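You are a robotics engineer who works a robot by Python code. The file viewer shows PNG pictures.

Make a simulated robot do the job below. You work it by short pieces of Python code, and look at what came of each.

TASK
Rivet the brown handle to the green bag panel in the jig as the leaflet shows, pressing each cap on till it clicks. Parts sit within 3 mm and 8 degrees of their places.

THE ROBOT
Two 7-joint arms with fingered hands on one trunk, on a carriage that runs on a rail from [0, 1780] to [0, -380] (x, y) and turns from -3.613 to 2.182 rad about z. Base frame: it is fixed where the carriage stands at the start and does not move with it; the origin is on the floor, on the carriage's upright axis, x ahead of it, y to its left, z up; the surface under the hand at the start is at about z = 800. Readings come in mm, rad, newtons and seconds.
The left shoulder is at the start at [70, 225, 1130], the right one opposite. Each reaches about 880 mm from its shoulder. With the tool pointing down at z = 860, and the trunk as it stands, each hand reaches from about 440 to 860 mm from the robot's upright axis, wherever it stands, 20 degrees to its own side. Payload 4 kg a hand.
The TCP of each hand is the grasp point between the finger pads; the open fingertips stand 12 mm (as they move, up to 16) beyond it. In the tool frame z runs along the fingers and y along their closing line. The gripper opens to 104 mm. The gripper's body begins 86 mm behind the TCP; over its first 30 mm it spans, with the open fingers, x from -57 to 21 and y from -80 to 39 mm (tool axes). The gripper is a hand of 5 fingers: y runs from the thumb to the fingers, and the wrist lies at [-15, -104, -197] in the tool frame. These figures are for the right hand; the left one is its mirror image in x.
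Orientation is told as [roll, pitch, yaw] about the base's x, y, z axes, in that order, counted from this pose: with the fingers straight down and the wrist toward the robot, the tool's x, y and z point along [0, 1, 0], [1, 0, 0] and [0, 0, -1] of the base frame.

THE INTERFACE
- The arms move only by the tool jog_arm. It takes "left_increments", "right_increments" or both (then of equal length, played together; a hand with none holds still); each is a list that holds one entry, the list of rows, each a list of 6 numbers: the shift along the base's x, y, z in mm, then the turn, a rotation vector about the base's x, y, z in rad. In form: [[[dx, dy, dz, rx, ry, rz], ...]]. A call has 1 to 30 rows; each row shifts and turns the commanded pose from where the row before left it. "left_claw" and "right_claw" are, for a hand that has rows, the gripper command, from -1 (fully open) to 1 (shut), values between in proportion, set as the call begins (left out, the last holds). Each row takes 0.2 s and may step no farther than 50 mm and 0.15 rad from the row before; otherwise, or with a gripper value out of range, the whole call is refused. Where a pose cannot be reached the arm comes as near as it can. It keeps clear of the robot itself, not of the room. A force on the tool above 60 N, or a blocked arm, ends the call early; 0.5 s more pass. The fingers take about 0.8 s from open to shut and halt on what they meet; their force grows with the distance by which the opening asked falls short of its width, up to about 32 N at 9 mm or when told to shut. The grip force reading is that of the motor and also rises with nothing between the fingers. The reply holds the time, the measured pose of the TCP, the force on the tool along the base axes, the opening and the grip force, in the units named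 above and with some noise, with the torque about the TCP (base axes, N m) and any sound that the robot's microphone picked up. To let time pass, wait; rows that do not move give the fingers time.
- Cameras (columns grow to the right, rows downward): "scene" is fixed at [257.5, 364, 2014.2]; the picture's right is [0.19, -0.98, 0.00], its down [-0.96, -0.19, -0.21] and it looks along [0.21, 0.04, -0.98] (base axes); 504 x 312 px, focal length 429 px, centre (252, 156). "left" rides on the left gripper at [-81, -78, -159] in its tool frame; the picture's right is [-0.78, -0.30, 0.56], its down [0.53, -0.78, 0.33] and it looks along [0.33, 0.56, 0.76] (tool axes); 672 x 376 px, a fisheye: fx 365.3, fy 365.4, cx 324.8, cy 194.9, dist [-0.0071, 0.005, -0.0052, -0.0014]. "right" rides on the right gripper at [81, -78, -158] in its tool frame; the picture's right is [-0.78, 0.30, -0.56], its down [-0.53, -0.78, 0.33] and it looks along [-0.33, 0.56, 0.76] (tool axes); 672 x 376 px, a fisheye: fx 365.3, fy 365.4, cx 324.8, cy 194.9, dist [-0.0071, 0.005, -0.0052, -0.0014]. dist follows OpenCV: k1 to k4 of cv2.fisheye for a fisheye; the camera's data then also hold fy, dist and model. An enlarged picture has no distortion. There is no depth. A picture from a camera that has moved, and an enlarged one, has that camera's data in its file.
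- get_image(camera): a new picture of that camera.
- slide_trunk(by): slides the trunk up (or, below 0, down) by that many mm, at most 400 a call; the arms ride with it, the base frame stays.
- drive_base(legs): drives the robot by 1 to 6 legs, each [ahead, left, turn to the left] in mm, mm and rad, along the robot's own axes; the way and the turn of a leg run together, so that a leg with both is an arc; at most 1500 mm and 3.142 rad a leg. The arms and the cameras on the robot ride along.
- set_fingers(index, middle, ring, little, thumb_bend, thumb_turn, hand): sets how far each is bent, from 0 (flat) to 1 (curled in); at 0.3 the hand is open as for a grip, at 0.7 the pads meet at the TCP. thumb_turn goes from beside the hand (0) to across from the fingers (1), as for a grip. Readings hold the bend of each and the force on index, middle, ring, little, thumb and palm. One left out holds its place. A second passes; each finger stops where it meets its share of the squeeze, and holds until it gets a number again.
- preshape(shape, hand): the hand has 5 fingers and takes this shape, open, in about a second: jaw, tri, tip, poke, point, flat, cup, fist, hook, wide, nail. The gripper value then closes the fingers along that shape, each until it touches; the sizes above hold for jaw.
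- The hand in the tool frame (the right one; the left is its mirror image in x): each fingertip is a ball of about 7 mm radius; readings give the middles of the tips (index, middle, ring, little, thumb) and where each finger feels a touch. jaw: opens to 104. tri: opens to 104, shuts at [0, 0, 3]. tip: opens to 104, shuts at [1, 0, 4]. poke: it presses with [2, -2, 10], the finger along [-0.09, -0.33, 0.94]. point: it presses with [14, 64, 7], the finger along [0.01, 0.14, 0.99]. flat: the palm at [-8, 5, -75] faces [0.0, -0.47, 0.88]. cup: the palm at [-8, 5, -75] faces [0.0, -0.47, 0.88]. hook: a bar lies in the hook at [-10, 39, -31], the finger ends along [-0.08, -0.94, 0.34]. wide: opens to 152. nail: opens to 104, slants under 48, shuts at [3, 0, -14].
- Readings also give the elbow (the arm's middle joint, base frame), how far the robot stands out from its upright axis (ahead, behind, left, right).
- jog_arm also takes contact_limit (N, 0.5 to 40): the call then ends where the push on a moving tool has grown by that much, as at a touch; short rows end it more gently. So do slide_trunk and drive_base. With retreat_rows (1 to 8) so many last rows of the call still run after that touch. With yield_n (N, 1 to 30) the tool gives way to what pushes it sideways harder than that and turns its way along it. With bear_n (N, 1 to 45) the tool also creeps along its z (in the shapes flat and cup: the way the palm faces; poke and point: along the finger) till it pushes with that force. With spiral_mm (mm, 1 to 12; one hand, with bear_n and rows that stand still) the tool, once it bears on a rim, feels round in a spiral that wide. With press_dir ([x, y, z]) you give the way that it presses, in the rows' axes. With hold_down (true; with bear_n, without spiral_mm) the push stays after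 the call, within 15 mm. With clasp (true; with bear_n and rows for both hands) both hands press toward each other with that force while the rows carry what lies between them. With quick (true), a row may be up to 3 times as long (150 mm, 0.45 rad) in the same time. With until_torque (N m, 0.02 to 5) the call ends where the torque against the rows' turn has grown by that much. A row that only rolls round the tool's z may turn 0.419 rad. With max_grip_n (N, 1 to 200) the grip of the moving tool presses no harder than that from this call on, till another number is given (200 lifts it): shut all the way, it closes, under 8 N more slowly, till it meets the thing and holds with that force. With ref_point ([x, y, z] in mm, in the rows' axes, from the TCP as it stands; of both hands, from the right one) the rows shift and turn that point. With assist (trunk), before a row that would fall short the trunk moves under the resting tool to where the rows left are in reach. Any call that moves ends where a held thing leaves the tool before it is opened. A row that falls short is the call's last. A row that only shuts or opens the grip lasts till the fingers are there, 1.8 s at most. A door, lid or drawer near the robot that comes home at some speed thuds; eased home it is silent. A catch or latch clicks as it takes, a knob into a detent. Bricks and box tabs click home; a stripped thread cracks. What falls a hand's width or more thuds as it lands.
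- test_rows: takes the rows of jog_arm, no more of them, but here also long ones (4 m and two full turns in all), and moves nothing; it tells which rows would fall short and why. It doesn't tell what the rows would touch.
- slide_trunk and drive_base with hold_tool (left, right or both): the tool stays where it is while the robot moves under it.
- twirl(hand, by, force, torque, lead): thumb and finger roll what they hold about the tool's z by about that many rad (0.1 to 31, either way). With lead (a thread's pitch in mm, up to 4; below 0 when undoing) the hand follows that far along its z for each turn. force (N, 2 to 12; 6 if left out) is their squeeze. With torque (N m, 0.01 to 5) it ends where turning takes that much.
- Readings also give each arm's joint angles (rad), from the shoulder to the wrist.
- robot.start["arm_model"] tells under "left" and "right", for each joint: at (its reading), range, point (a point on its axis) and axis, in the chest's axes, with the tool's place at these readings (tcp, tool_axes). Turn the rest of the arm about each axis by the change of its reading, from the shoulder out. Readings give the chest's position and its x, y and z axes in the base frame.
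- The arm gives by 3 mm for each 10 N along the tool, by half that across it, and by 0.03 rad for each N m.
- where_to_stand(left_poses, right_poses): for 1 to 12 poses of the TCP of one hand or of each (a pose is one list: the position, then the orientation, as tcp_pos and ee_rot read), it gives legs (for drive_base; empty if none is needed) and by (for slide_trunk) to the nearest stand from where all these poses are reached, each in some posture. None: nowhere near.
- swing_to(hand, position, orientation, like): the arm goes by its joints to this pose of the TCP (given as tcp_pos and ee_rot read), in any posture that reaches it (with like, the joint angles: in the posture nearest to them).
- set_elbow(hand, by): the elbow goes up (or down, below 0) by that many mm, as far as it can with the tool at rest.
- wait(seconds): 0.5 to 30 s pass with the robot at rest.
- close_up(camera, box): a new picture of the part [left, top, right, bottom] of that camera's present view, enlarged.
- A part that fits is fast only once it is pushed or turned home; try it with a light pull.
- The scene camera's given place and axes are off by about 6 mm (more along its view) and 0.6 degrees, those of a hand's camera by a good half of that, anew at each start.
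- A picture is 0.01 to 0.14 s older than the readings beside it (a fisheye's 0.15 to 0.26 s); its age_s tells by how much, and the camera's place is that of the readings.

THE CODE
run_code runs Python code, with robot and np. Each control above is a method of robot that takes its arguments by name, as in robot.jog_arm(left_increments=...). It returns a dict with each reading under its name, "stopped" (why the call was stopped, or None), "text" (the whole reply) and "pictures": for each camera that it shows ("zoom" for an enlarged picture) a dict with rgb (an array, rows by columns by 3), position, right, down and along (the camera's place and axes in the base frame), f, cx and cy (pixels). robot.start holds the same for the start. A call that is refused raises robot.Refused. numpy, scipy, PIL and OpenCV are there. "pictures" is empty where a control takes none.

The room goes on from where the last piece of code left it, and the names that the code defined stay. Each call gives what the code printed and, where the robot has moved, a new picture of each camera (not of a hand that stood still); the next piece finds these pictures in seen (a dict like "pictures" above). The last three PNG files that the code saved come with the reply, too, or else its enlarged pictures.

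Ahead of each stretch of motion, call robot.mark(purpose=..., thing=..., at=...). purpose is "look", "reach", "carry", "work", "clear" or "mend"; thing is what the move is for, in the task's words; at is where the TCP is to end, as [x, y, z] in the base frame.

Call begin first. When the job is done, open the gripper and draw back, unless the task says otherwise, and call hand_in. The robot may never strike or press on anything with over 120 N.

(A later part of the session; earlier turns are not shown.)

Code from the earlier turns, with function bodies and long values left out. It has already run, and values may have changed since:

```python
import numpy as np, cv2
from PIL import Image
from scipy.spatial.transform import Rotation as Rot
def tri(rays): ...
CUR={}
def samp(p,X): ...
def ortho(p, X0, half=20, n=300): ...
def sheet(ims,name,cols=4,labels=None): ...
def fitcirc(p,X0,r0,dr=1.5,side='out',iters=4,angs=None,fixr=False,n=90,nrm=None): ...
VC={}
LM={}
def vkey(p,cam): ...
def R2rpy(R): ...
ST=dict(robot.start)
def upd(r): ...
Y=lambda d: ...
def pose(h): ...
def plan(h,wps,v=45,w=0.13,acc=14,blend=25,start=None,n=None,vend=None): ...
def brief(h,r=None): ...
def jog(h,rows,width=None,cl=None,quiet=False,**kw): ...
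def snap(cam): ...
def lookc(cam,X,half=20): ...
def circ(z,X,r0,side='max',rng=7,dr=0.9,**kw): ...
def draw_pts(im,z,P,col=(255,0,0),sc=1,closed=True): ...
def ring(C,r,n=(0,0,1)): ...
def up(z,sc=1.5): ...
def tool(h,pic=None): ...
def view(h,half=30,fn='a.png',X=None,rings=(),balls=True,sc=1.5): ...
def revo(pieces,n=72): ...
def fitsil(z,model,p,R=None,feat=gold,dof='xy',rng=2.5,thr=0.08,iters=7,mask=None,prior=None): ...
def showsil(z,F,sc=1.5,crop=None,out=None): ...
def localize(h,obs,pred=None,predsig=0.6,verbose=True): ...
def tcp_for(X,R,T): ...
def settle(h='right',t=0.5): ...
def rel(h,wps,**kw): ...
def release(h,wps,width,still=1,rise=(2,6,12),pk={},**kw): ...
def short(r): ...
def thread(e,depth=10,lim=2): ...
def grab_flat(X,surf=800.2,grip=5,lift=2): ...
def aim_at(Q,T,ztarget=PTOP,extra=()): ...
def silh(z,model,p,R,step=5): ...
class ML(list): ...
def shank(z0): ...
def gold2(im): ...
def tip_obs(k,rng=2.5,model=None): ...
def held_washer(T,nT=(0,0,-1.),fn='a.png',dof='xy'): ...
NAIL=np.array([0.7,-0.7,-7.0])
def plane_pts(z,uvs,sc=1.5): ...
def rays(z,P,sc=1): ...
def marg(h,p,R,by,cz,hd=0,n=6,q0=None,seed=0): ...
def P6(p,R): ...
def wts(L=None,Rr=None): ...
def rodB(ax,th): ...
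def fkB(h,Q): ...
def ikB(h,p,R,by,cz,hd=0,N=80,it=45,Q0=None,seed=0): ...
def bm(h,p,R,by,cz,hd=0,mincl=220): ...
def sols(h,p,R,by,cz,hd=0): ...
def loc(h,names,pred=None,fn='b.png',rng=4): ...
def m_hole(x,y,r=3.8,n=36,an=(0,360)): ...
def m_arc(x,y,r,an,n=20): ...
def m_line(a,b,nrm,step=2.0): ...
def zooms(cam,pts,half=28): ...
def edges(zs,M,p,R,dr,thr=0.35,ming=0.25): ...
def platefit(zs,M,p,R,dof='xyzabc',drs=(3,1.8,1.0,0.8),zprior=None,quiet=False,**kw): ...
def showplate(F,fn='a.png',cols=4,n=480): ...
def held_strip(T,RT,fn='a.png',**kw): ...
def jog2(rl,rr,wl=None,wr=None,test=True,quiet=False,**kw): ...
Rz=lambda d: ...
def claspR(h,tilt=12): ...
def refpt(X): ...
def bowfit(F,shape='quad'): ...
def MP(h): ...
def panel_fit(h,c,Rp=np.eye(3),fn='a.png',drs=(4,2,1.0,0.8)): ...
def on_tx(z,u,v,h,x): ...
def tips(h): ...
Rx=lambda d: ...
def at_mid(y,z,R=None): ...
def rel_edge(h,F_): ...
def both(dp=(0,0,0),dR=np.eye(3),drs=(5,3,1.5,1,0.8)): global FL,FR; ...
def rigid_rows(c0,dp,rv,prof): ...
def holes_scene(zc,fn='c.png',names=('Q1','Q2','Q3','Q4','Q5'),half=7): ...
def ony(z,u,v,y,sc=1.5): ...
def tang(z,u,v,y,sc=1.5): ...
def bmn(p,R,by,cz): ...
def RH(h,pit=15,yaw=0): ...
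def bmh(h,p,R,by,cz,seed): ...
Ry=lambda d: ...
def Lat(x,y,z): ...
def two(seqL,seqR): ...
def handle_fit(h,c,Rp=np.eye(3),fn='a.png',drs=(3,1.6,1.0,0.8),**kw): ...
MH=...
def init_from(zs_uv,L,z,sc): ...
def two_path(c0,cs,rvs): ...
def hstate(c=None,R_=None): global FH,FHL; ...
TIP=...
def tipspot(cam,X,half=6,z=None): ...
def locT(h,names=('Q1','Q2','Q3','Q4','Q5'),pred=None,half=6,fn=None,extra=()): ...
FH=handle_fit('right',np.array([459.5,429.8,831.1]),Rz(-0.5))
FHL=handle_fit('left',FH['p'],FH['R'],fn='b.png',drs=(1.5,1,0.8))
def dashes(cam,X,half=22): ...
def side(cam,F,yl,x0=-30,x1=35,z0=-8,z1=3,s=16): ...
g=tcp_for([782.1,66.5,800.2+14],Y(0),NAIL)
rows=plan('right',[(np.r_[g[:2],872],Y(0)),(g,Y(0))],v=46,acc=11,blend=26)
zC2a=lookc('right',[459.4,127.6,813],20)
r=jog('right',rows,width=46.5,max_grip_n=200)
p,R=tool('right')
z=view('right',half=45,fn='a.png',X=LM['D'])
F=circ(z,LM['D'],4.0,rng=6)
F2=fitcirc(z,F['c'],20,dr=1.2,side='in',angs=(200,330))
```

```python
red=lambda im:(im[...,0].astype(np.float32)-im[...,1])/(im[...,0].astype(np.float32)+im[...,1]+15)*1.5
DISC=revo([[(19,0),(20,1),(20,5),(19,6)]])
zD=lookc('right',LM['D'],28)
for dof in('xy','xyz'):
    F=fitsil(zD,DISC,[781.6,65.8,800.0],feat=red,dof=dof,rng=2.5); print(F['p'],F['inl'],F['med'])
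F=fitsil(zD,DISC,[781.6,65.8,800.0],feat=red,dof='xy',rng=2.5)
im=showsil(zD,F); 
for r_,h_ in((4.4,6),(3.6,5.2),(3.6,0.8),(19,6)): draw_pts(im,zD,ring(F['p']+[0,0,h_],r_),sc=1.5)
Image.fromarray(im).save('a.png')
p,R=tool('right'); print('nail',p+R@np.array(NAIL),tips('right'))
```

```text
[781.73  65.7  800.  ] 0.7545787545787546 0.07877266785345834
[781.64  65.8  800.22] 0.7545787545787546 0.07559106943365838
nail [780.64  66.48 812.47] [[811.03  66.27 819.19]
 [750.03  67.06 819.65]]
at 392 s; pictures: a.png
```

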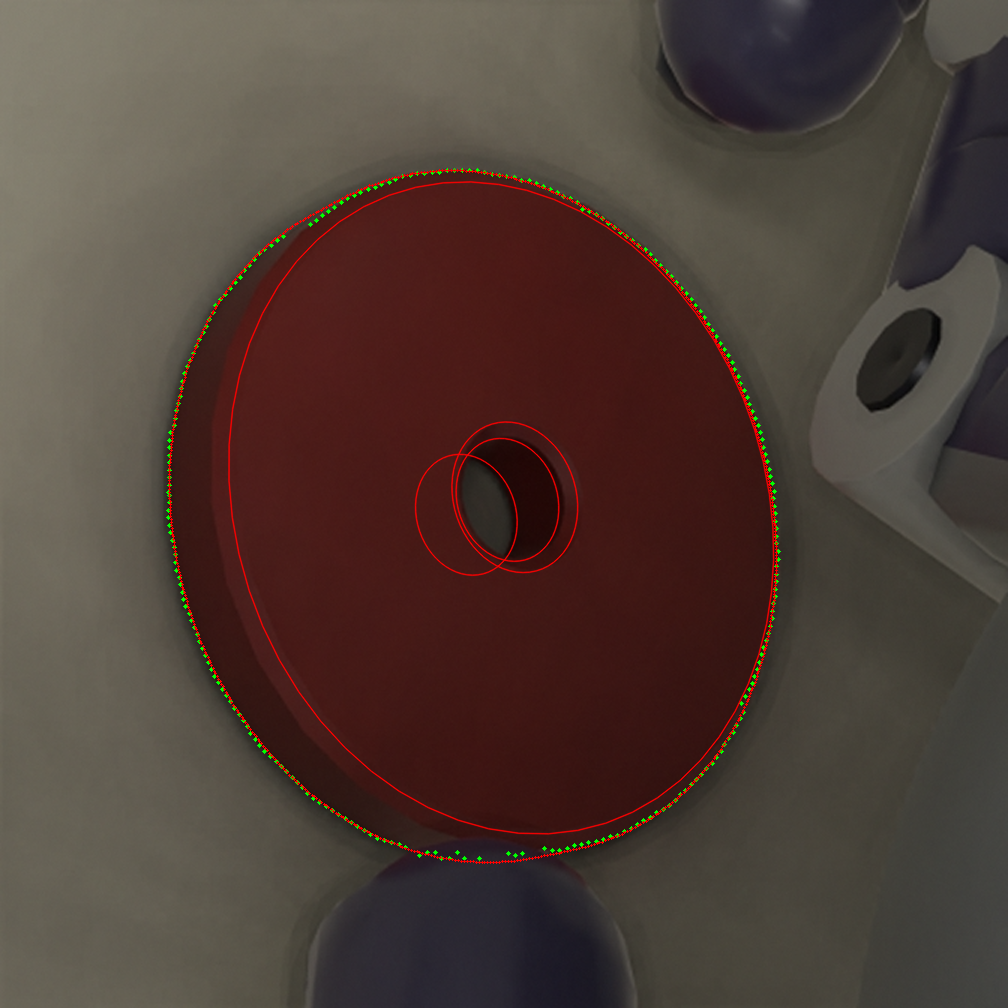

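```python
robot.mark(purpose='reach',thing='red disc',at=[782.4,65.0,793])
grab_flat([781.5,65.7],surf=800.0,grip=5,lift=2)
p,R=tool('right'); print(p)
z=view('right',half=40,fn='a.png',X=p+[0,0,10])
zD=lookc('right',p+[0,0,10],28)
F=fitsil(zD,DISC,p+R@np.array(NAIL),feat=red,dof='xyzab',rng=2.5); print(F['p'],F['tilt'],F['inl'],(F['p']-p)@R); Image.fromarray(showsil(zD,F)).save('b.png')
```

```text
right t 395.0 p [784.8, 66.1, 794.1] rpy [0.004, -0.001, 0.0] F [-0.4, -0.4, 0.0] w 47.6 g 0.1 ff [0.0, 0.1, 0.0, 0.0, 0.3, 0.1] idx [  0.5  29.7 -13.7] th [  1.3 -31.3 -14.2] stop stopped in row 10 (right hand): the force on the tool changed by as much as was asked; the commanded pose now lies on the row's line, as far along as the tool got
   > right joints allow a turn about the tool's z of: [0.0, 0.0]
   > stopped in row 10 (right hand): the force on the tool changed by as much as was asked; the commanded pose now lies on the row's line, as far along as the tool got
right t 397.0 p [783.7, 65.3, 793.2] rpy [0.004, -0.003, 0.0] F [0.5, 0.1, 3.8] w 34.5 g 5.2 ff [5.5, 0.0, 0.1, 0.1, 5.9, 0.0] idx [  2.3  23.8 -14.6] th [  2.5 -25.8 -15.1] stop None
   > left_mean force: [0.02, 0.14, 0.07]
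   > right_mean force: [-0.04, -0.03, 3.02]
   > right_touch: [[-0.8, 18.9, -10.7], -, -, -, [2.8, -20.5, -11.3]]
   > right joints allow a turn about the tool's z of: [0.0, 0.0]
right t 398.4 p [782.3, 66.3, 806.8] rpy [0.004, -0.003, 0.0] F [-0.7, 0.4, -0.4] w 32.9 g 5.3 ff [3.9, 0.2, 0.0, 0.0, 4.1, 0.1] idx [  1.9  22.5 -13.7] th [  2.1 -26.5 -14.1] stop None
[783.14  66.67 807.78]
[782.42  65.79 811.72] [-3.55  3.27] 0.737410071942446 [-0.87 -0.72 -3.94]
at 398 s; pictures: scene, right, a.png, b.png
```

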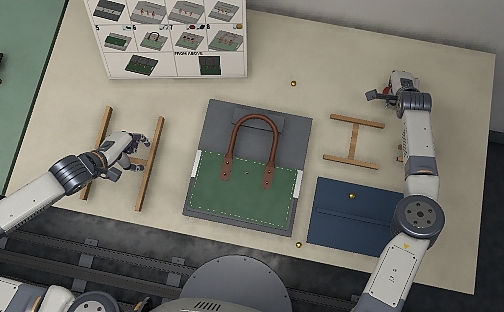

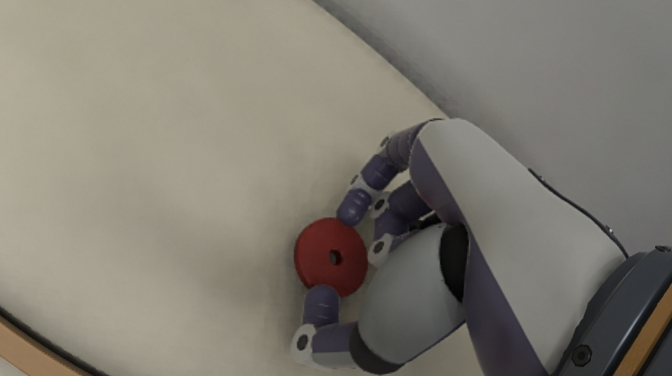

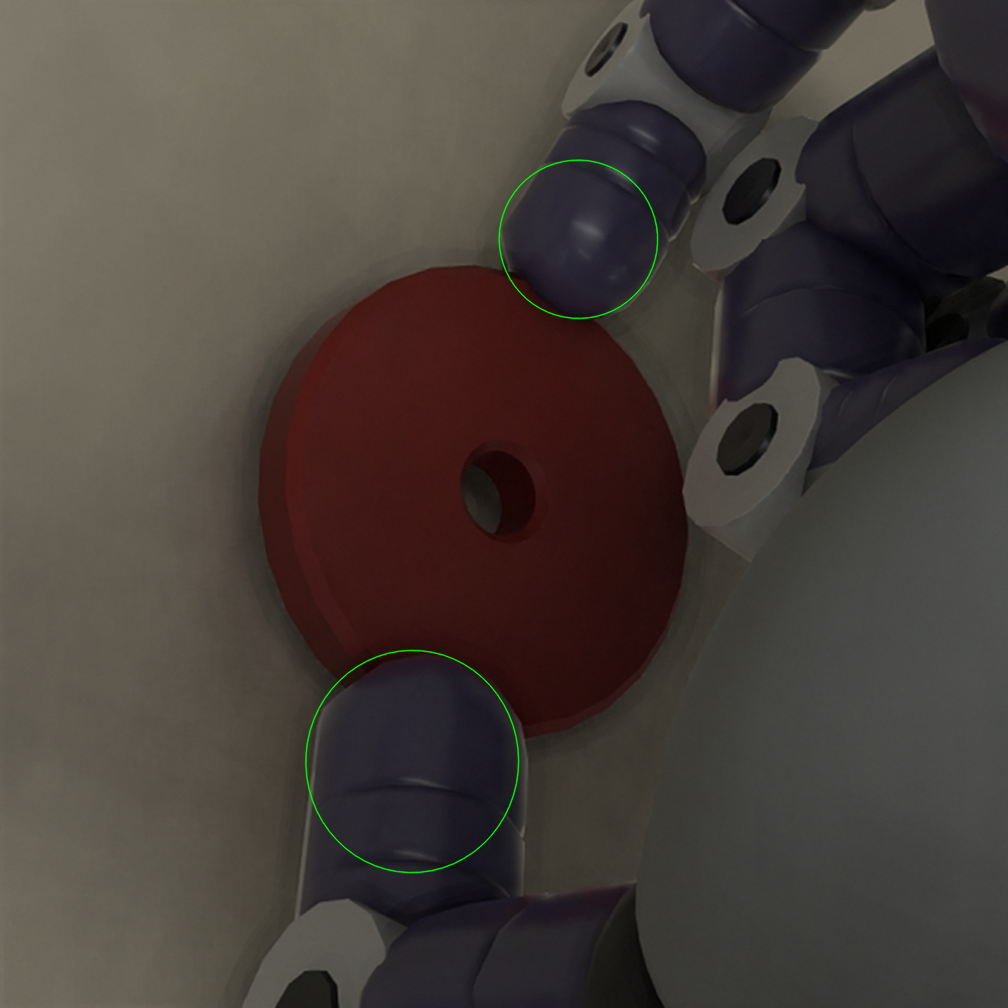

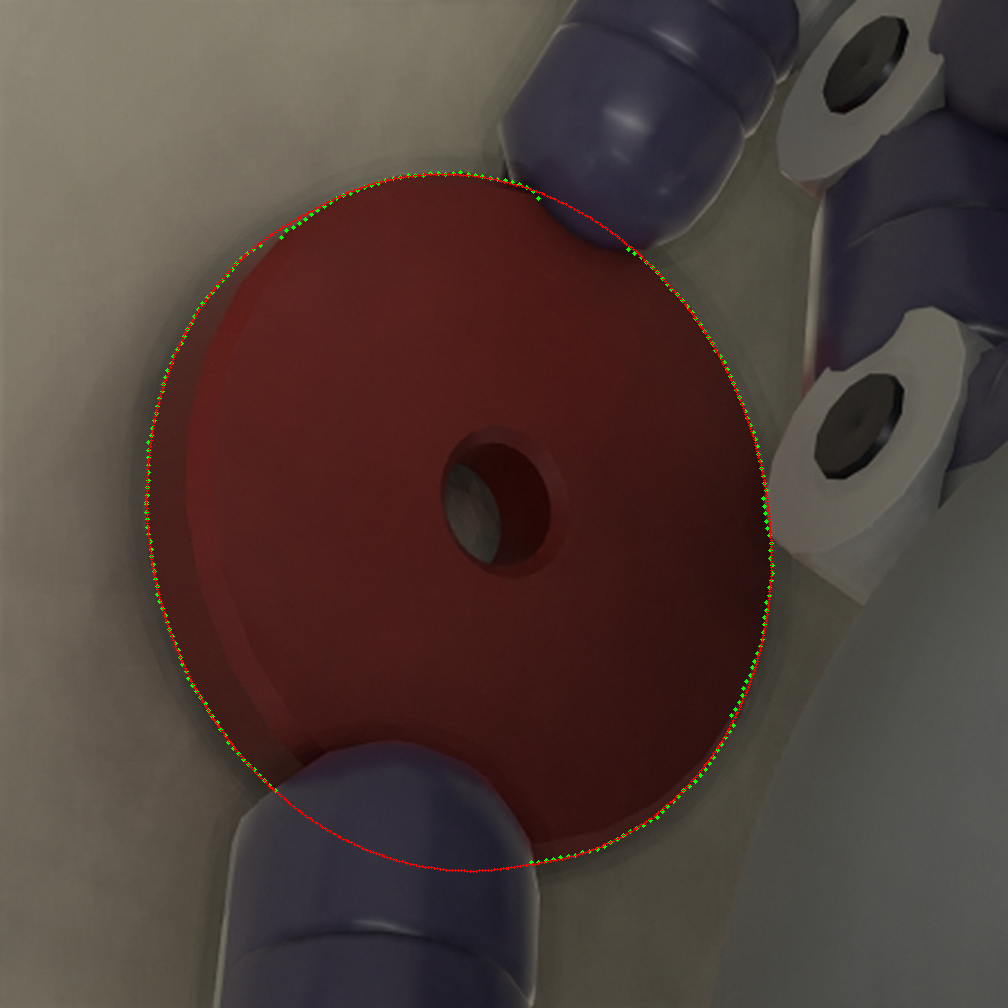

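```python
def held_disc(T,fn='b.png',dof='xyzab',R0_=None):
    p,R=tool('right'); zD=lookc('right',p+R@T+[0,0,3],28)
    F=fitsil(zD,DISC,p+R@T,R0_,feat=red,dof=dof,rng=1.5); Image.fromarray(showsil(zD,F)).save(fn)
    T2=(F['p']-p)@R; print('disc',F['p'],'tilt',F['tilt'],'inl',round(F['inl'],2),'in tool',T2); return T2,R.T@F['R'],F
DT=(F['p']-p)@R; DR=R.T@F['R']
r=upd(robot.wait(seconds=1.0)); snap('right'); brief('right',r)
DT,DR,F=held_disc(DT,R0_=F['R'])
```

```text
right t 399.4 p [782.2, 66.4, 806.6] rpy [0.004, -0.003, 0.0] F [-0.6, -0.7, -0.3] w 32.9 g 5.2 ff [4.0, 0.1, 0.0, 0.0, 4.2, 0.0] idx [  1.9  22.5 -13.7] th [  2.1 -26.5 -14.1] stop None
   > left_mean force: [0.16, 0.06, 0.03]
   > right_mean force: [0.02, -0.1, 0.2]
   > right_touch: [[0.9, 19.3, -10.7], -, -, -, [-0.5, -20.3, -8.6]]
disc [782.41  65.87 811.44] tilt [-3.52  3.22] inl 0.72 in tool [-0.91 -0.63 -3.77]
at 399 s; pictures: scene, b.png
```

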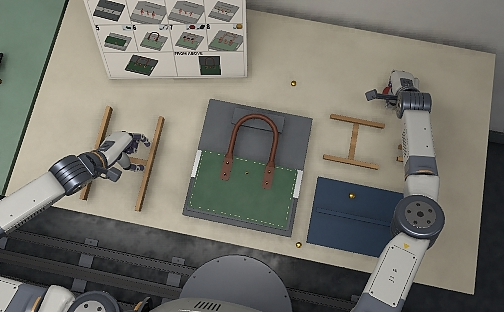

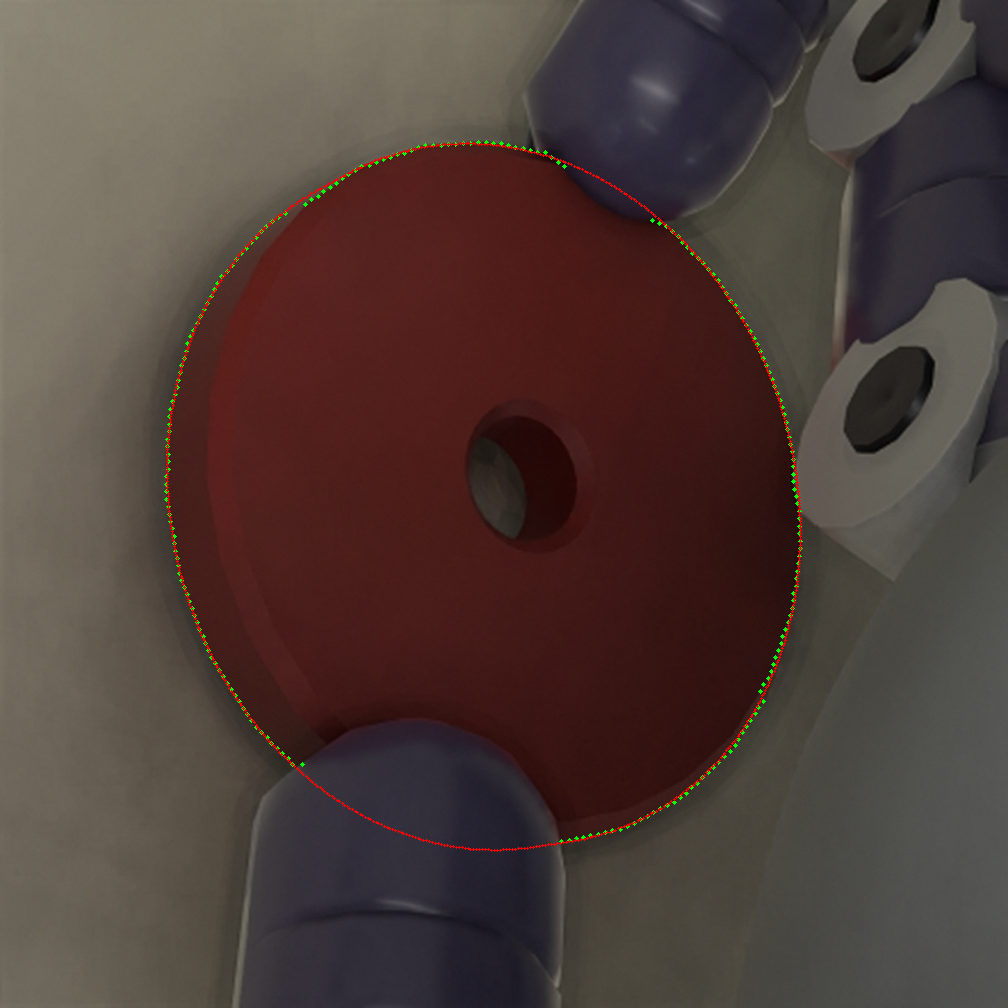

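```python
def level(Rg,nT):
    n=Rg@nT; return Rot.from_rotvec(np.cross(n,[0,0,1.])).as_matrix()@Rg
p,R=tool('right'); Rg=level(Y(10),DR[:,2]); g=tcp_for(TIP['Q3']+[0,0,5],Rg,DT); print(g,np.degrees(R2rpy(Rg)))
robot.mark(purpose='carry',thing='red disc',at=[float(x) for x in g-[0,0,17]])
r=rel('right',[(np.r_[p[:2]+[-15,15],850],None),(np.r_[g[:2],853],Rg),(g,Rg)],pk=dict(v=40,acc=8,blend=25))
snap('left')
view('right',half=75,fn='a.png',X=TIP['Q3']); view('left',half=50,fn='c.png',X=TIP['Q3'],balls=False)
p,R=tool('right'); DT,DR,F=held_disc(DT,R0_=R@DR)
```

```text
[459.2  430.88 841.66] [ 3.35  3.48 10.1 ]
right t 403.4 p [458.8, 428.6, 842.0] rpy [0.049, 0.06, 0.174] F [-0.2, 0.2, 0.0] w 32.9 g 5.0 ff [5.3, 0.0, 0.0, 0.0, 5.2, 0.0] idx [  2.4  24.7 -13.1] th [  1.2 -25.2 -14.8] stop None
   > right_touch: [[-2.2, 18.5, -8.1], -, -, -, [-1.1, -19.9, -7.1]]
   > right joints allow a turn about the tool's z of: [1.745, -1.047]
  cam-tool [459.3  430.1  842.75] [ 52.79  62.71 174.94]
disc [459.39 428.86 845.88] tilt [ 1.58 10.3 ] inl 0.71 in tool [-1.07 -0.32 -3.18]
at 404 s; pictures: scene, right, a.png, c.png, b.png
```

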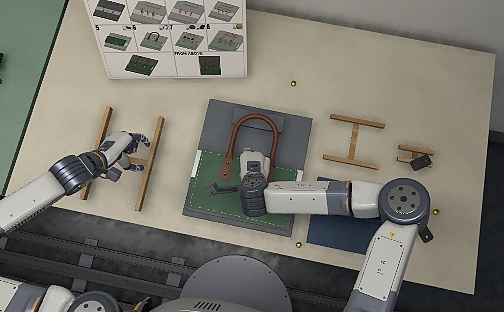

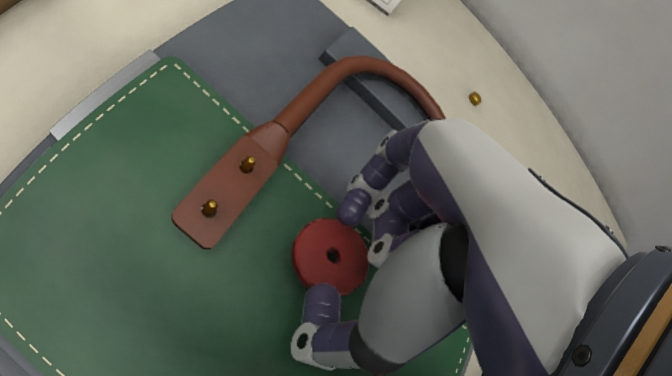

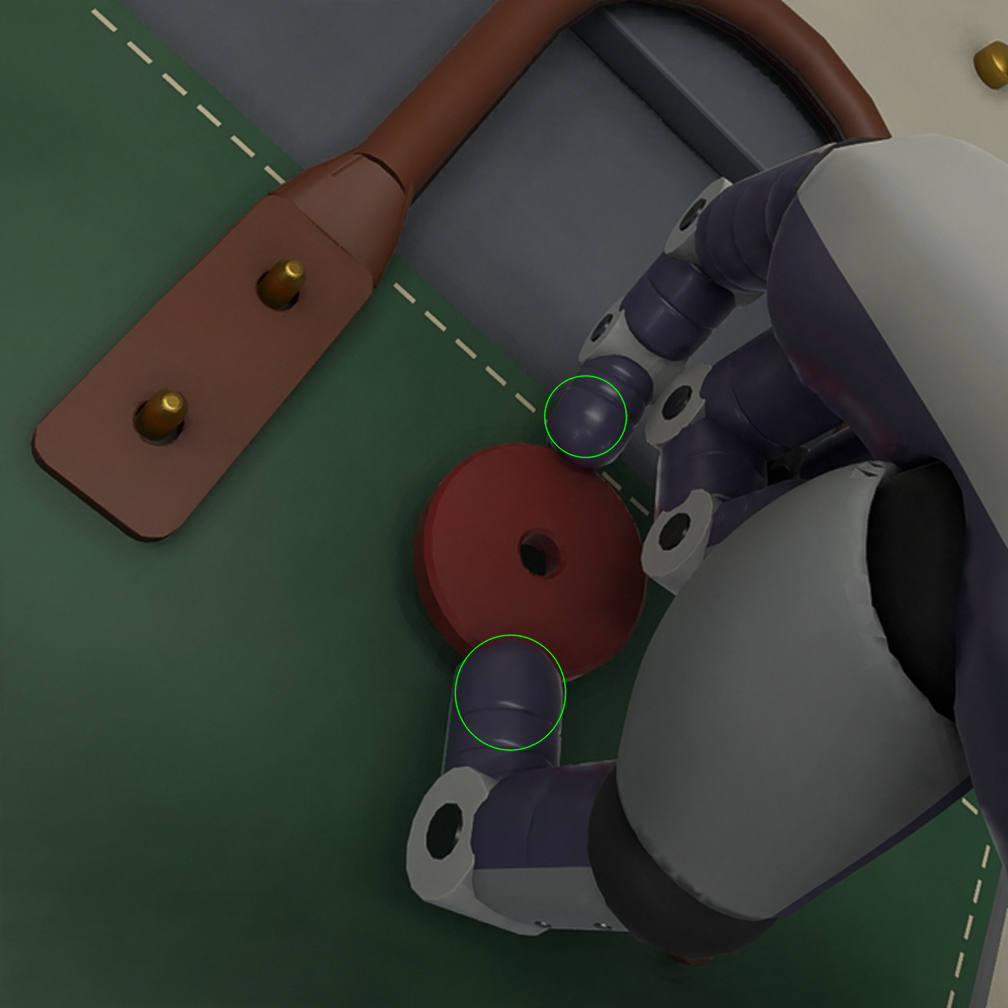

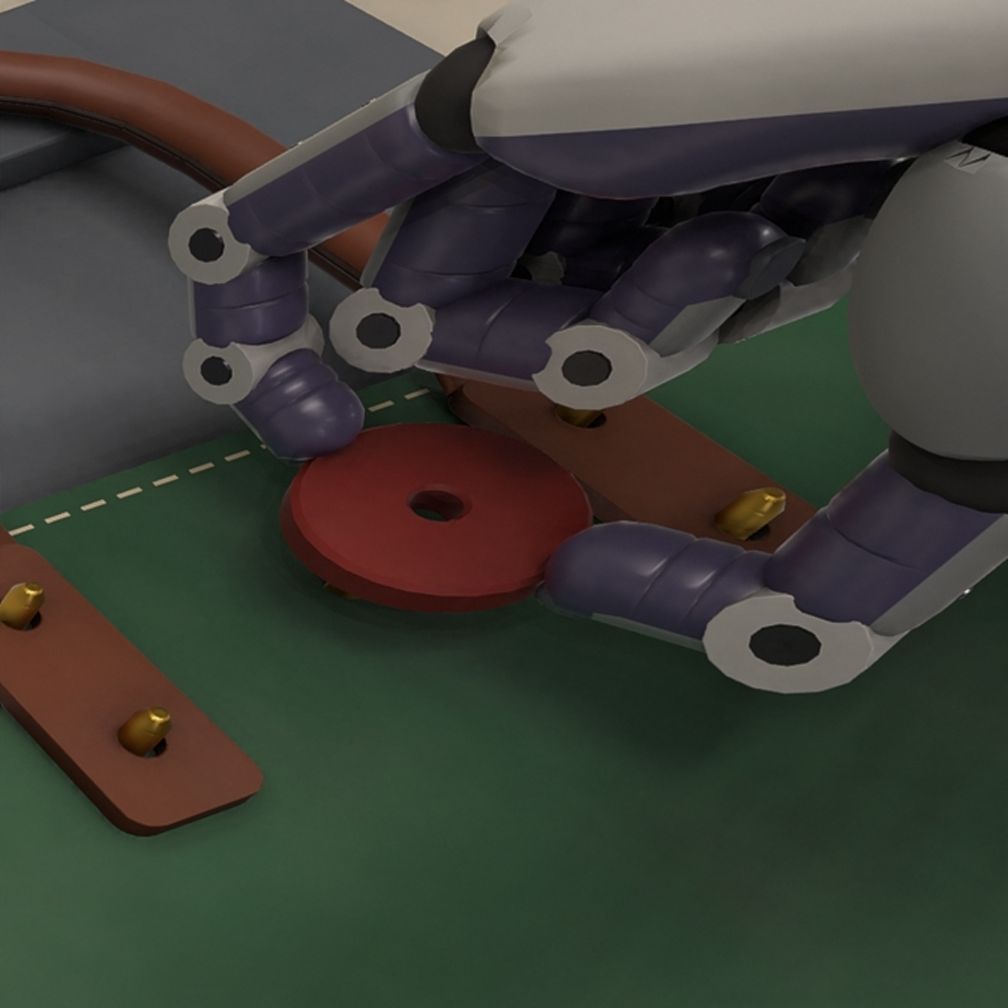

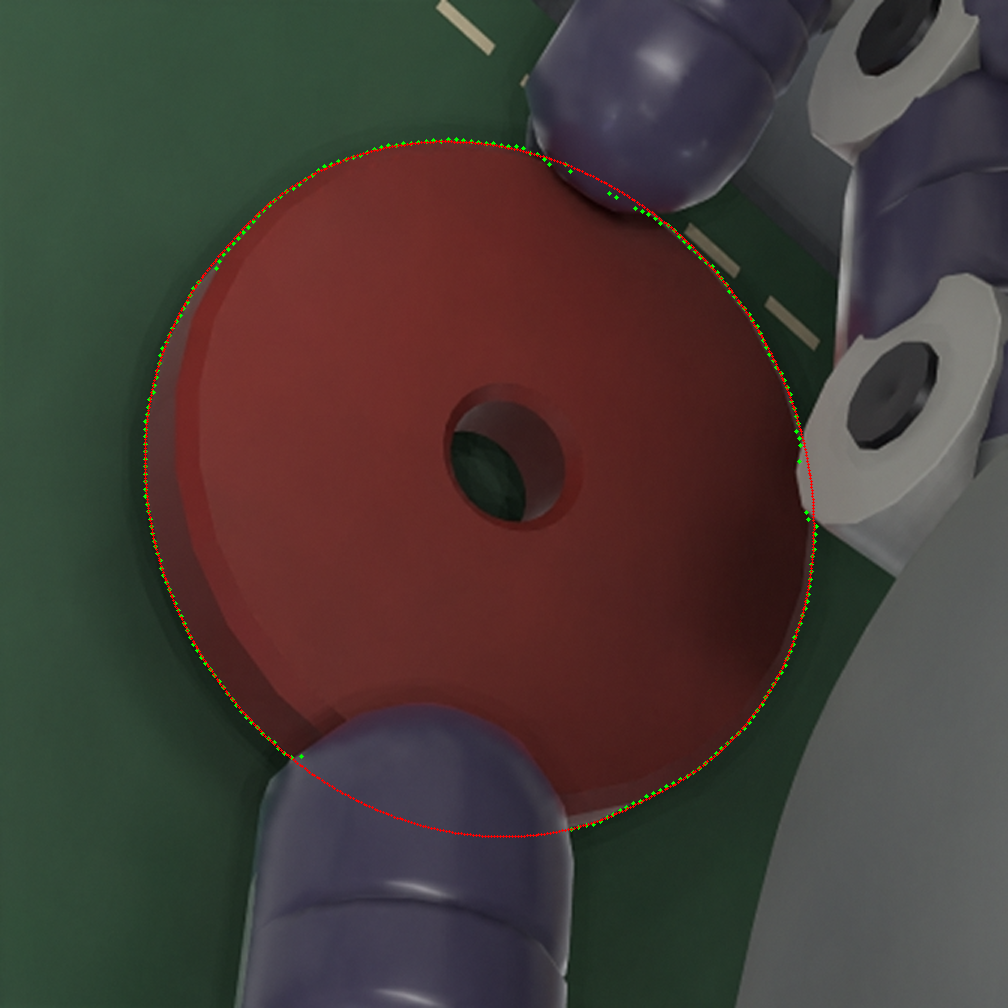

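```python
def tipcirc(cam,X,rng=3.0,half=5):
    """flat tip of a post: template of a ring r=1.25 on the ortho gradient image"""
    z=lookc(cam,X,20); n=200; o=ortho(z,X,half,n); k=2*half/n
    g=cv2.GaussianBlur((o[...,0].astype(np.float32)+o[...,1]*1.5-o[...,2]*1.0),(0,0),1.5)
    yy,xx=np.mgrid[-45:46,-45:46]; rr=np.hypot(xx,yy)*k
    T=np.where(rr<1.3,1.0,0)/(rr<1.3).sum()-np.where((rr>1.45)&(rr<2.0),1.0,0)/((rr>1.45)&(rr<2.0)).sum()
    s=cv2.filter2D(np.sqrt(np.maximum(g,0)),-1,T.astype(np.float32),borderType=cv2.BORDER_REPLICATE)
    yy,xx=np.mgrid[:n,:n]; s[np.hypot(xx-n/2,yy-n/2)*k>rng]=-9
    v,u=np.unravel_index(s.argmax(),s.shape); P=np.array([X[0]+half-(v+.5)*k,X[1]+half-(u+.5)*k,X[2]])
    im=cv2.resize(o,(400,400),interpolation=cv2.INTER_CUBIC); cv2.circle(im,(2*u+1,2*v+1),int(2*1.35/k),(255,0,0),1)
    return z,P,float(s.max()),im
def locT(h,names,pred=None,fn='c.png',extra=(),rng=3.0,sig=0.12):
    obs=[];ims=[]
    for k in names:
        z,P,s,im=tipcirc(h,TIP[k],rng); ims.append(im); print(k,P-TIP[k],round(s,2)); obs.append((z,P,TIP[k],sig))
    if fn: sheet(ims,fn,5,list(names))
    return localize(h,obs+list(extra),pred)
p,R=locT('right',['Q1','Q2'])
DT,DR,F=held_disc(DT,R0_=R@DR)
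locT('left',['Q1','Q2','Q5'],fn='a.png')
zl=lookc('left',F['p'],30); FL=fitsil(zl,DISC,F['p'],F['R'],feat=red,dof='xy',rng=1.5); print(FL['p'],FL['inl'])
u=lambda v:v/np.linalg.norm(v); zr=lookc('right',F['p'],30)
print(tri([(zl['position'],u(FL['p']-zl['position'])),(zr['position'],u(F['p']-zr['position']))]))
```

```text
Q1 [ 0.88 -0.12  0.  ] 3.71
Q2 [ 1.02 -0.18  0.  ] 5.04
loc [458.38 430.24 842.64] [ 51.54  61.61 173.76] corr [-1.07  0.4  -0.28] sd [0.34 0.24 0.56] res [0.07, 0.08] 
disc [458.42 429.02 845.84] tilt [ 1.5  10.34] inl 0.71 in tool [-1.04 -0.37 -3.24]
Q1 [-0.07 -0.27  0.  ] 3.17
Q2 [ 0.07 -0.48  0.  ] 3.23
Q5 [-0.07  0.52  0.  ] 2.04
loc [438.   707.02 904.29] [-436.16    0.16    3.76] corr [-0.65  1.26  1.  ] sd [0.41 0.36 0.48] res [0.03, 0.14, 0.14] 
[458.61 428.09 845.84] 0.4095238095238095
(array([458.04, 429.39, 846.89]), [0.14, 0.14])
at 404 s; pictures: c.png, b.png, a.png
```

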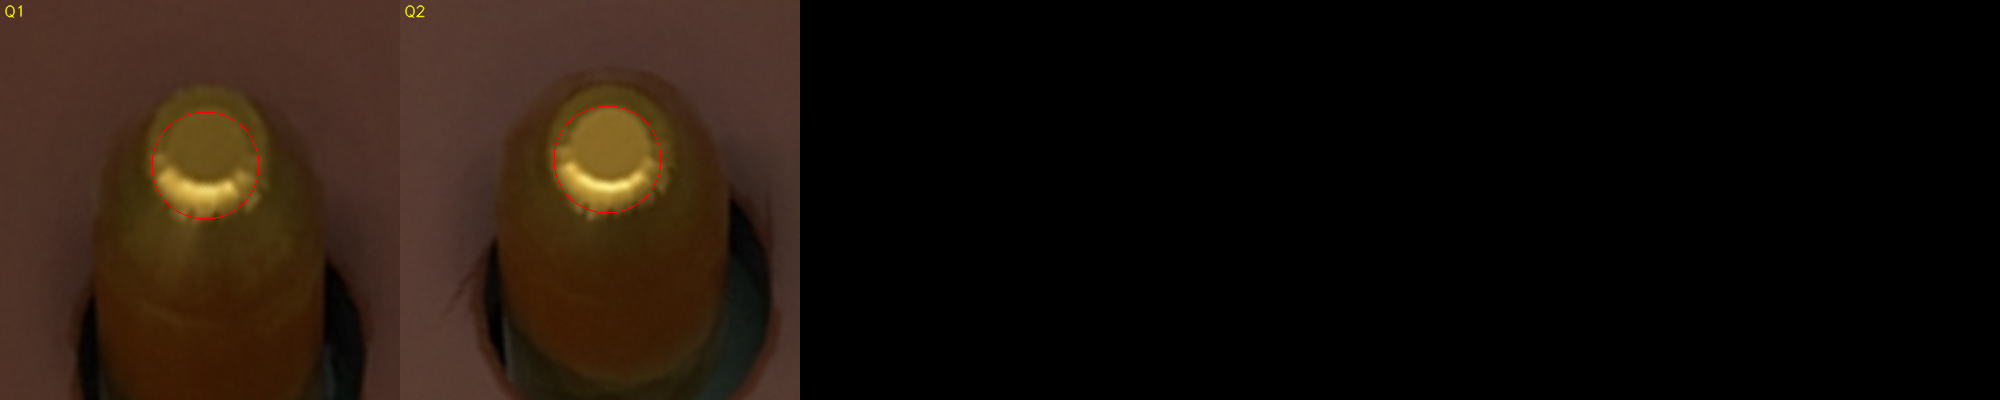

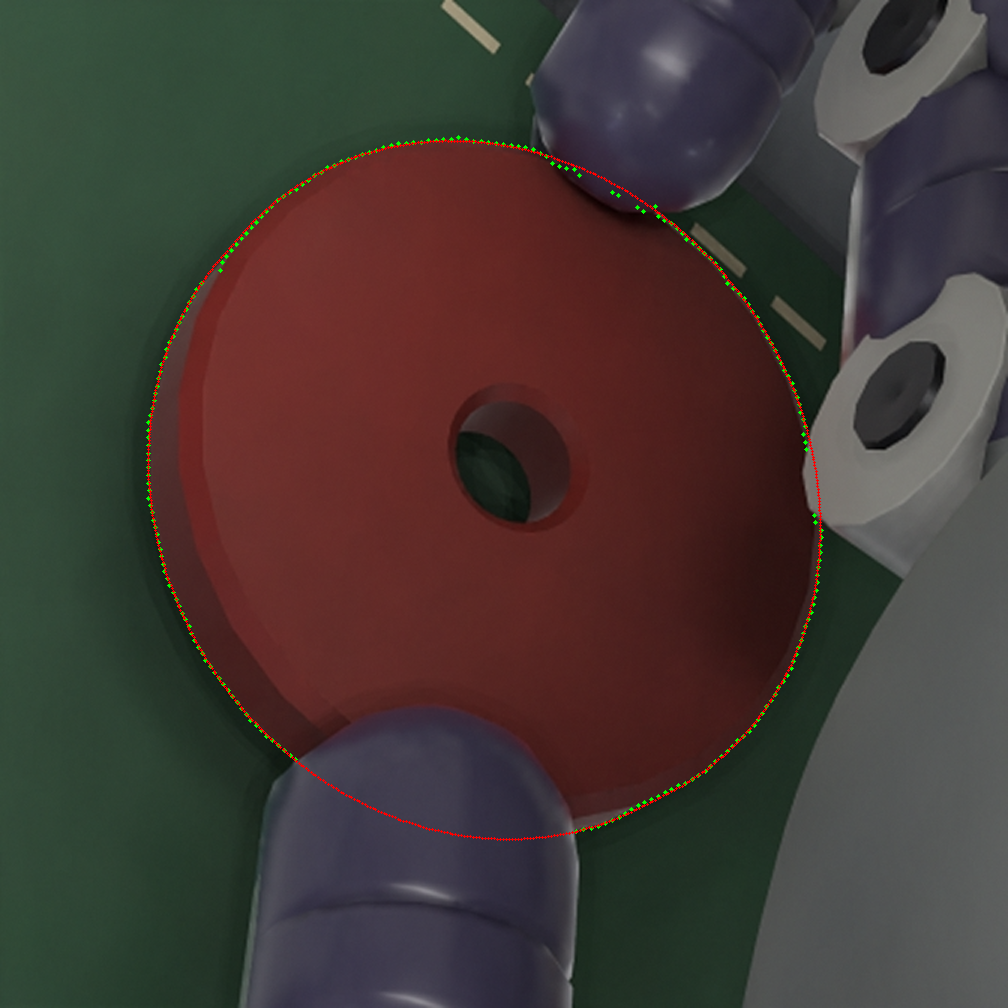

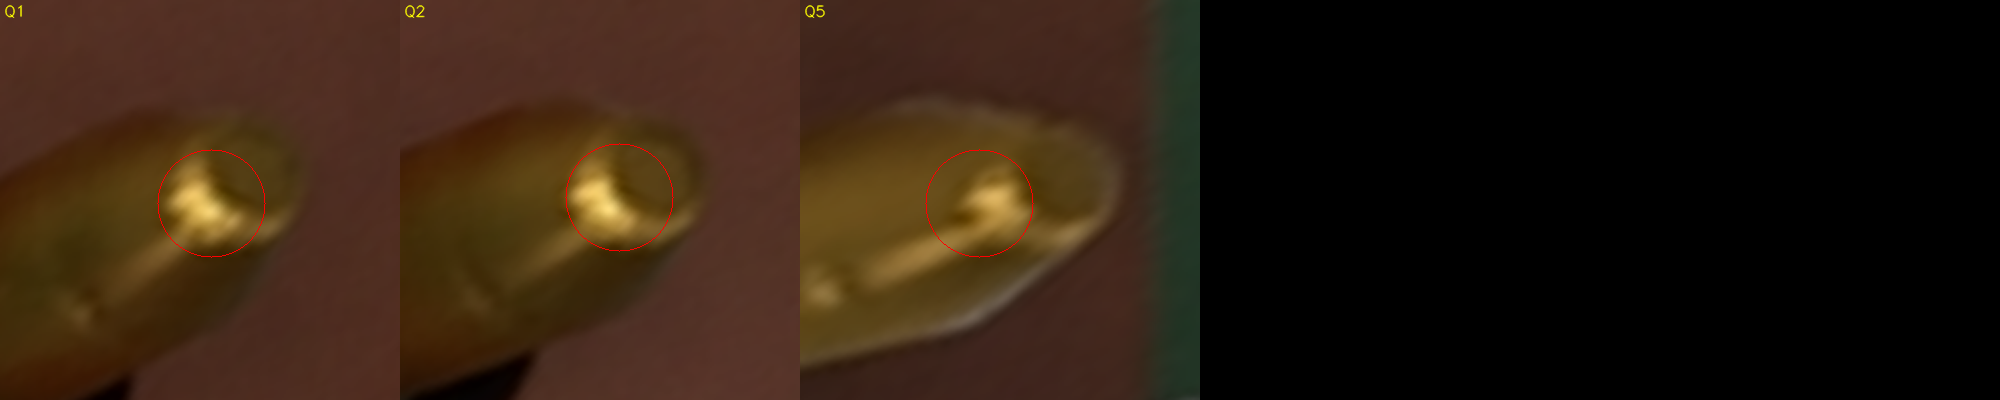

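```python
def tipcirc(cam,X,rng=3.0,half=5):
    z=lookc(cam,X,20); n=200; o=ortho(z,X,half,n); k=2*half/n
    g=cv2.GaussianBlur(np.sqrt(o[...,0].astype(np.float32)+o[...,1]),(0,0),1.2); gm=np.hypot(*np.gradient(g)); gm=np.sqrt(gm+1e-3)
    yy,xx=np.mgrid[-45:46,-45:46]; rr=np.hypot(xx,yy)*k
    A=(rr>0.95)&(rr<1.5); B=rr<0.8
    s=cv2.filter2D(gm.astype(np.float32),-1,(A/A.sum()-B/B.sum()).astype(np.float32),borderType=cv2.BORDER_REPLICATE)
    yy,xx=np.mgrid[:n,:n]; s[np.hypot(xx-n/2,yy-n/2)*k>rng]=-9
    v,u=np.unravel_index(s.argmax(),s.shape); P=np.array([X[0]+half-(v+.5)*k,X[1]+half-(u+.5)*k,X[2]])
    im=cv2.resize(o,(400,400),interpolation=cv2.INTER_CUBIC); cv2.circle(im,(2*u+1,2*v+1),int(2*1.0/k),(255,0,0),1)
    return z,P,float(s.max()),im
VC.pop(vkey(CUR['right'],'right'),None); VC.pop(vkey(CUR['left'],'left'),None)
locT('left',['Q1','Q2','Q5'],fn='a.png')
p,R=locT('right',['Q1','Q2']); DT,DR,F=held_disc(DT,R0_=R@DR)
e=TIP['Q3']-F['p']; print('to go',e)
assert np.hypot(e[0]-1.05,e[1]-0.5)<0.8
rv=np.cross(F['R'][:,2],[0,0,1.])*0.6
H=F['p'][2]-828.1
rows=[[e[0]/2,e[1]/2,-0.6]+list(rv/2)]*2+[[0,0,-1.2,0,0,0]]+[[0,0,-(H+0.5-2.4)/7,0,0,0]]*7
robot.mark(purpose='carry',thing='red disc',at=[float(x) for x in p+[e[0],e[1],-H]])
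r=jog('right',rows,contact_limit=2,ref_point=[float(x) for x in F['p']-p]); settle(); snap('left')
p,R=tool('right'); print(p); view('right',half=40,fn='a.png',X=[459,430,835],balls=False); view('left',half=40,fn='c.png',X=[459,430,835],balls=False)
DT,DR,F=held_disc(DT,R0_=np.eye(3))
```

```text
Q1 [-0.18  1.73  0.  ] 0.2
Q2 [ 0.48 -1.38  0.  ] 0.22
Q5 [ 0.52 -1.68  0.  ] 0.3
loc [438.95 704.51 902.85] [-431.98   -3.01    1.49] corr [-0.27 -1.82 -0.72] sd [0.41 0.36 0.47] res [1.24, 0.99, 0.21] 
Q1 [ 1.38 -0.18  0.  ] 0.37
Q2 [ 1.38 -0.23  0.  ] 0.43
loc [458.14 430.29 842.29] [ 51.48  61.67 173.8 ] corr [-1.3   0.46 -0.63] sd [0.34 0.24 0.56] res [0.03, 0.05] 
disc [458.18 429.08 845.49] tilt [ 1.54 10.35] inl 0.71 in tool [-1.04 -0.37 -3.24]
to go [ 0.82  0.62 -5.09]
right t 406.7 p [460.6, 429.9, 826.6] rpy [0.157, 0.024, 0.178] F [0.6, 0.5, 1.4] w 32.9 g 4.6 ff [5.5, 0.0, 0.0, 0.0, 4.9, 0.1] idx [  2.5  23.  -14.1] th [  0.7 -25.  -15. ] stop stopped in row 10 (right hand): the force on the tool changed by as much as was asked; the commanded pose now lies on the row's line, as far along as the tool got
   > right_touch: [[-1.0, 18.2, -7.9], -, -, -, [-0.5, -19.7, -7.1]]
   > right joints allow a turn about the tool's z of: [1.745, -4.014]
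   > stopped in row 10 (right hand): the force on the tool changed by as much as was asked; the commanded pose now lies on the row's line, as far along as the tool got
[458.87 430.56 827.19]
disc [458.73 428.93 830.17] tilt [-0.03  1.  ] inl 0.71 in tool [-1.1  -0.5  -3.18]
at 407 s; pictures: scene, right, a.png, c.png, b.png
```

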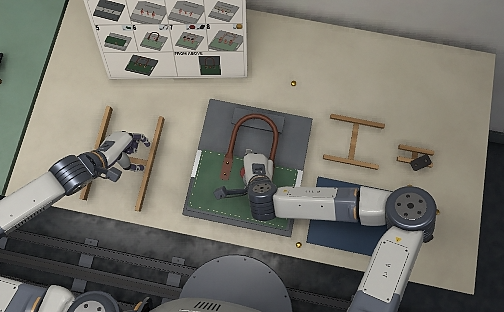

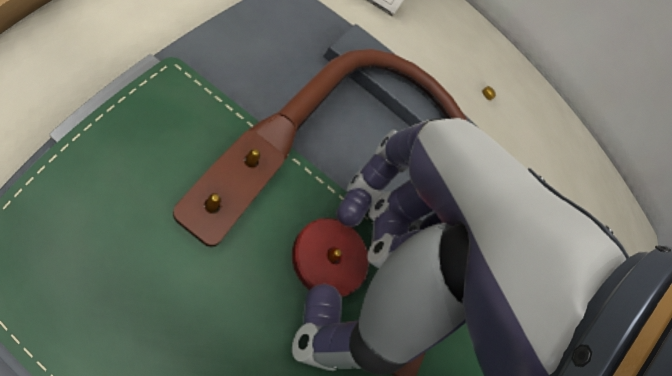

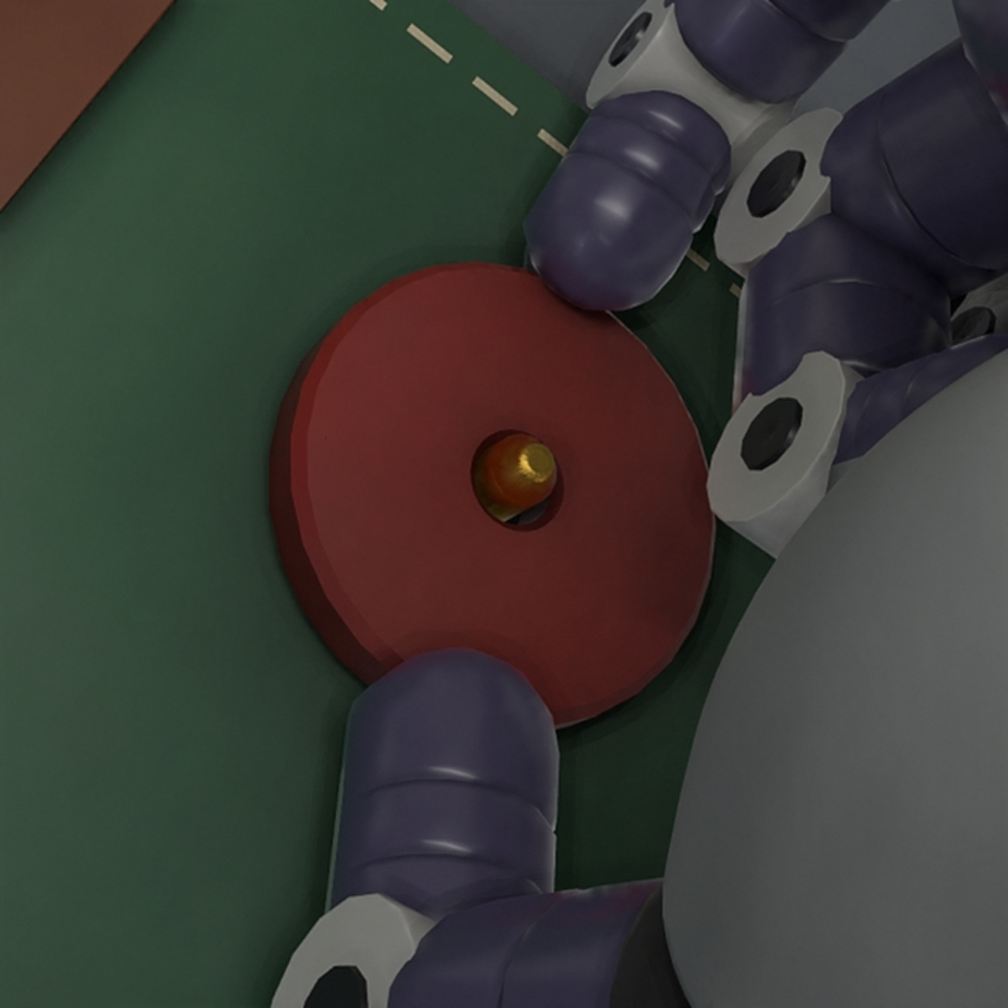

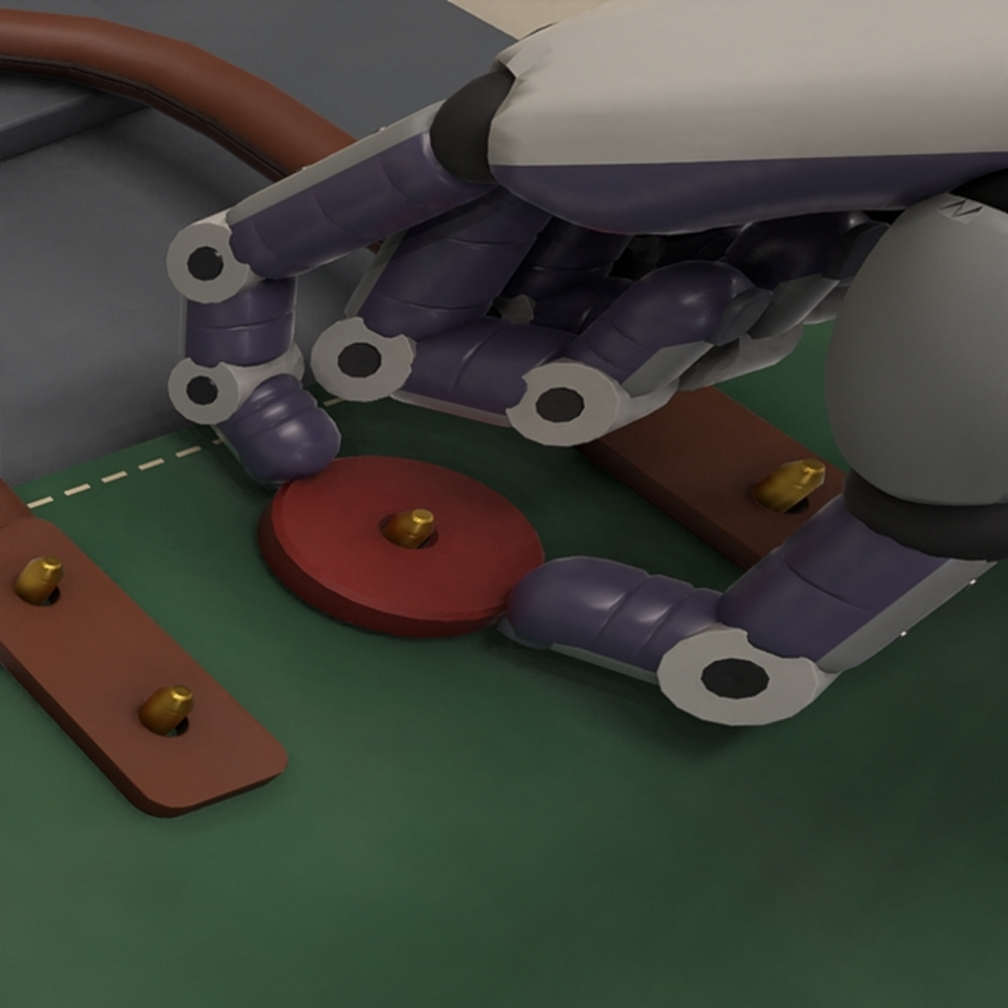

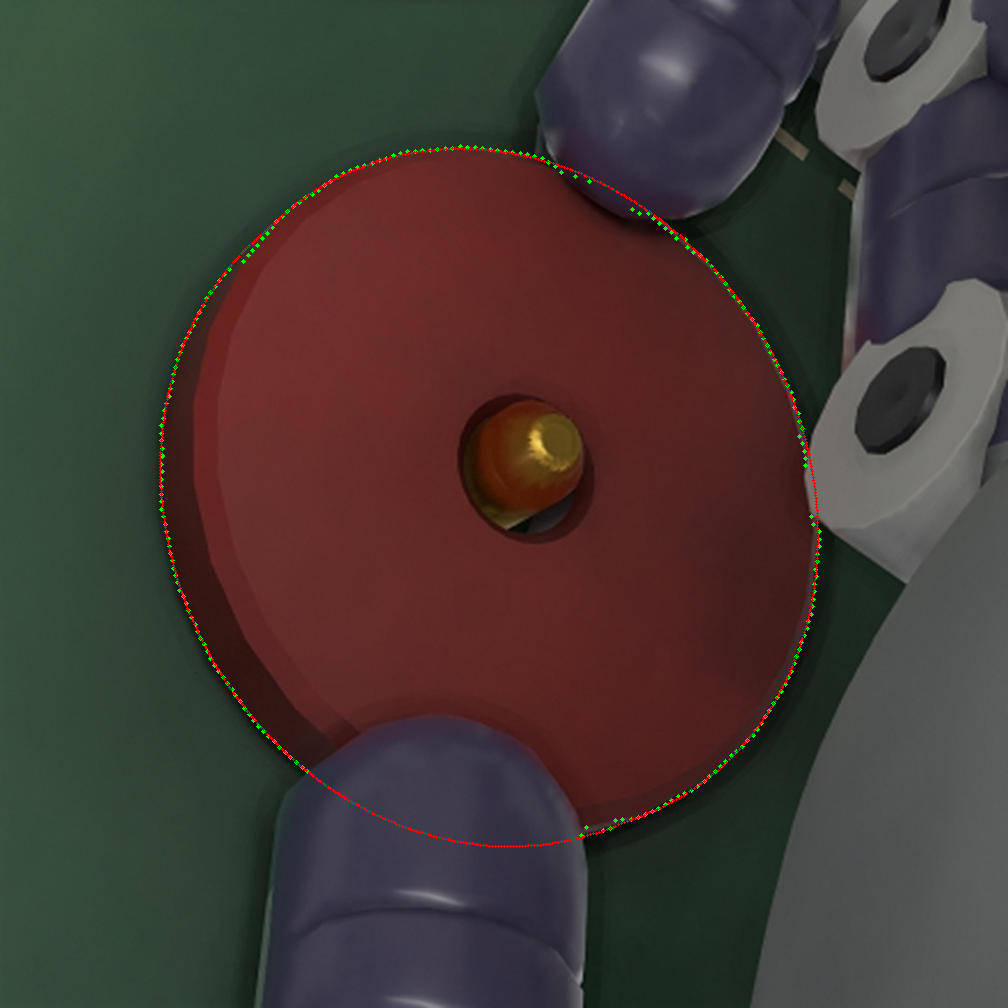

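```python
robot.mark(purpose='clear',thing='red disc',at=[459,430,860])
p,R=tool('right'); Rg=Y(35.5); g=tcp_for([589.5,-48.5,828],Rg,NAIL)
robot.mark(purpose='reach',thing='black plate',at=[float(x) for x in g-[0,0,12]])
r=release('right',[(np.r_[p[:2],866],None),(np.r_[g[:2],866],Rg),(g,Rg)],42,still=2,rise=(3,8,12),pk=dict(v=48,acc=12,blend=26))
snap('left'); view('left',half=40,fn='c.png',X=[459,430,835],balls=False)
view('right',half=50,fn='a.png',X=[589.5,-48.5,818])
```

```text
right t 412.5 p [590.2, -50.1, 819.3] rpy [0.002, 0.003, 0.625] F [0.7, 0.8, -0.3] w 41.9 g 0.0 ff [0.1, 0.0, 0.1, 0.0, 0.2, 0.1] idx [  0.   28.  -13.3] th [  0.6 -29.4 -15.8] stop None
   > right joints allow a turn about the tool's z of: [0.175, -1.047]
  cam-tool [590.78 -49.07 817.91] [  0.97   1.39 622.06]
at 413 s; pictures: scene, right, c.png, a.png
```

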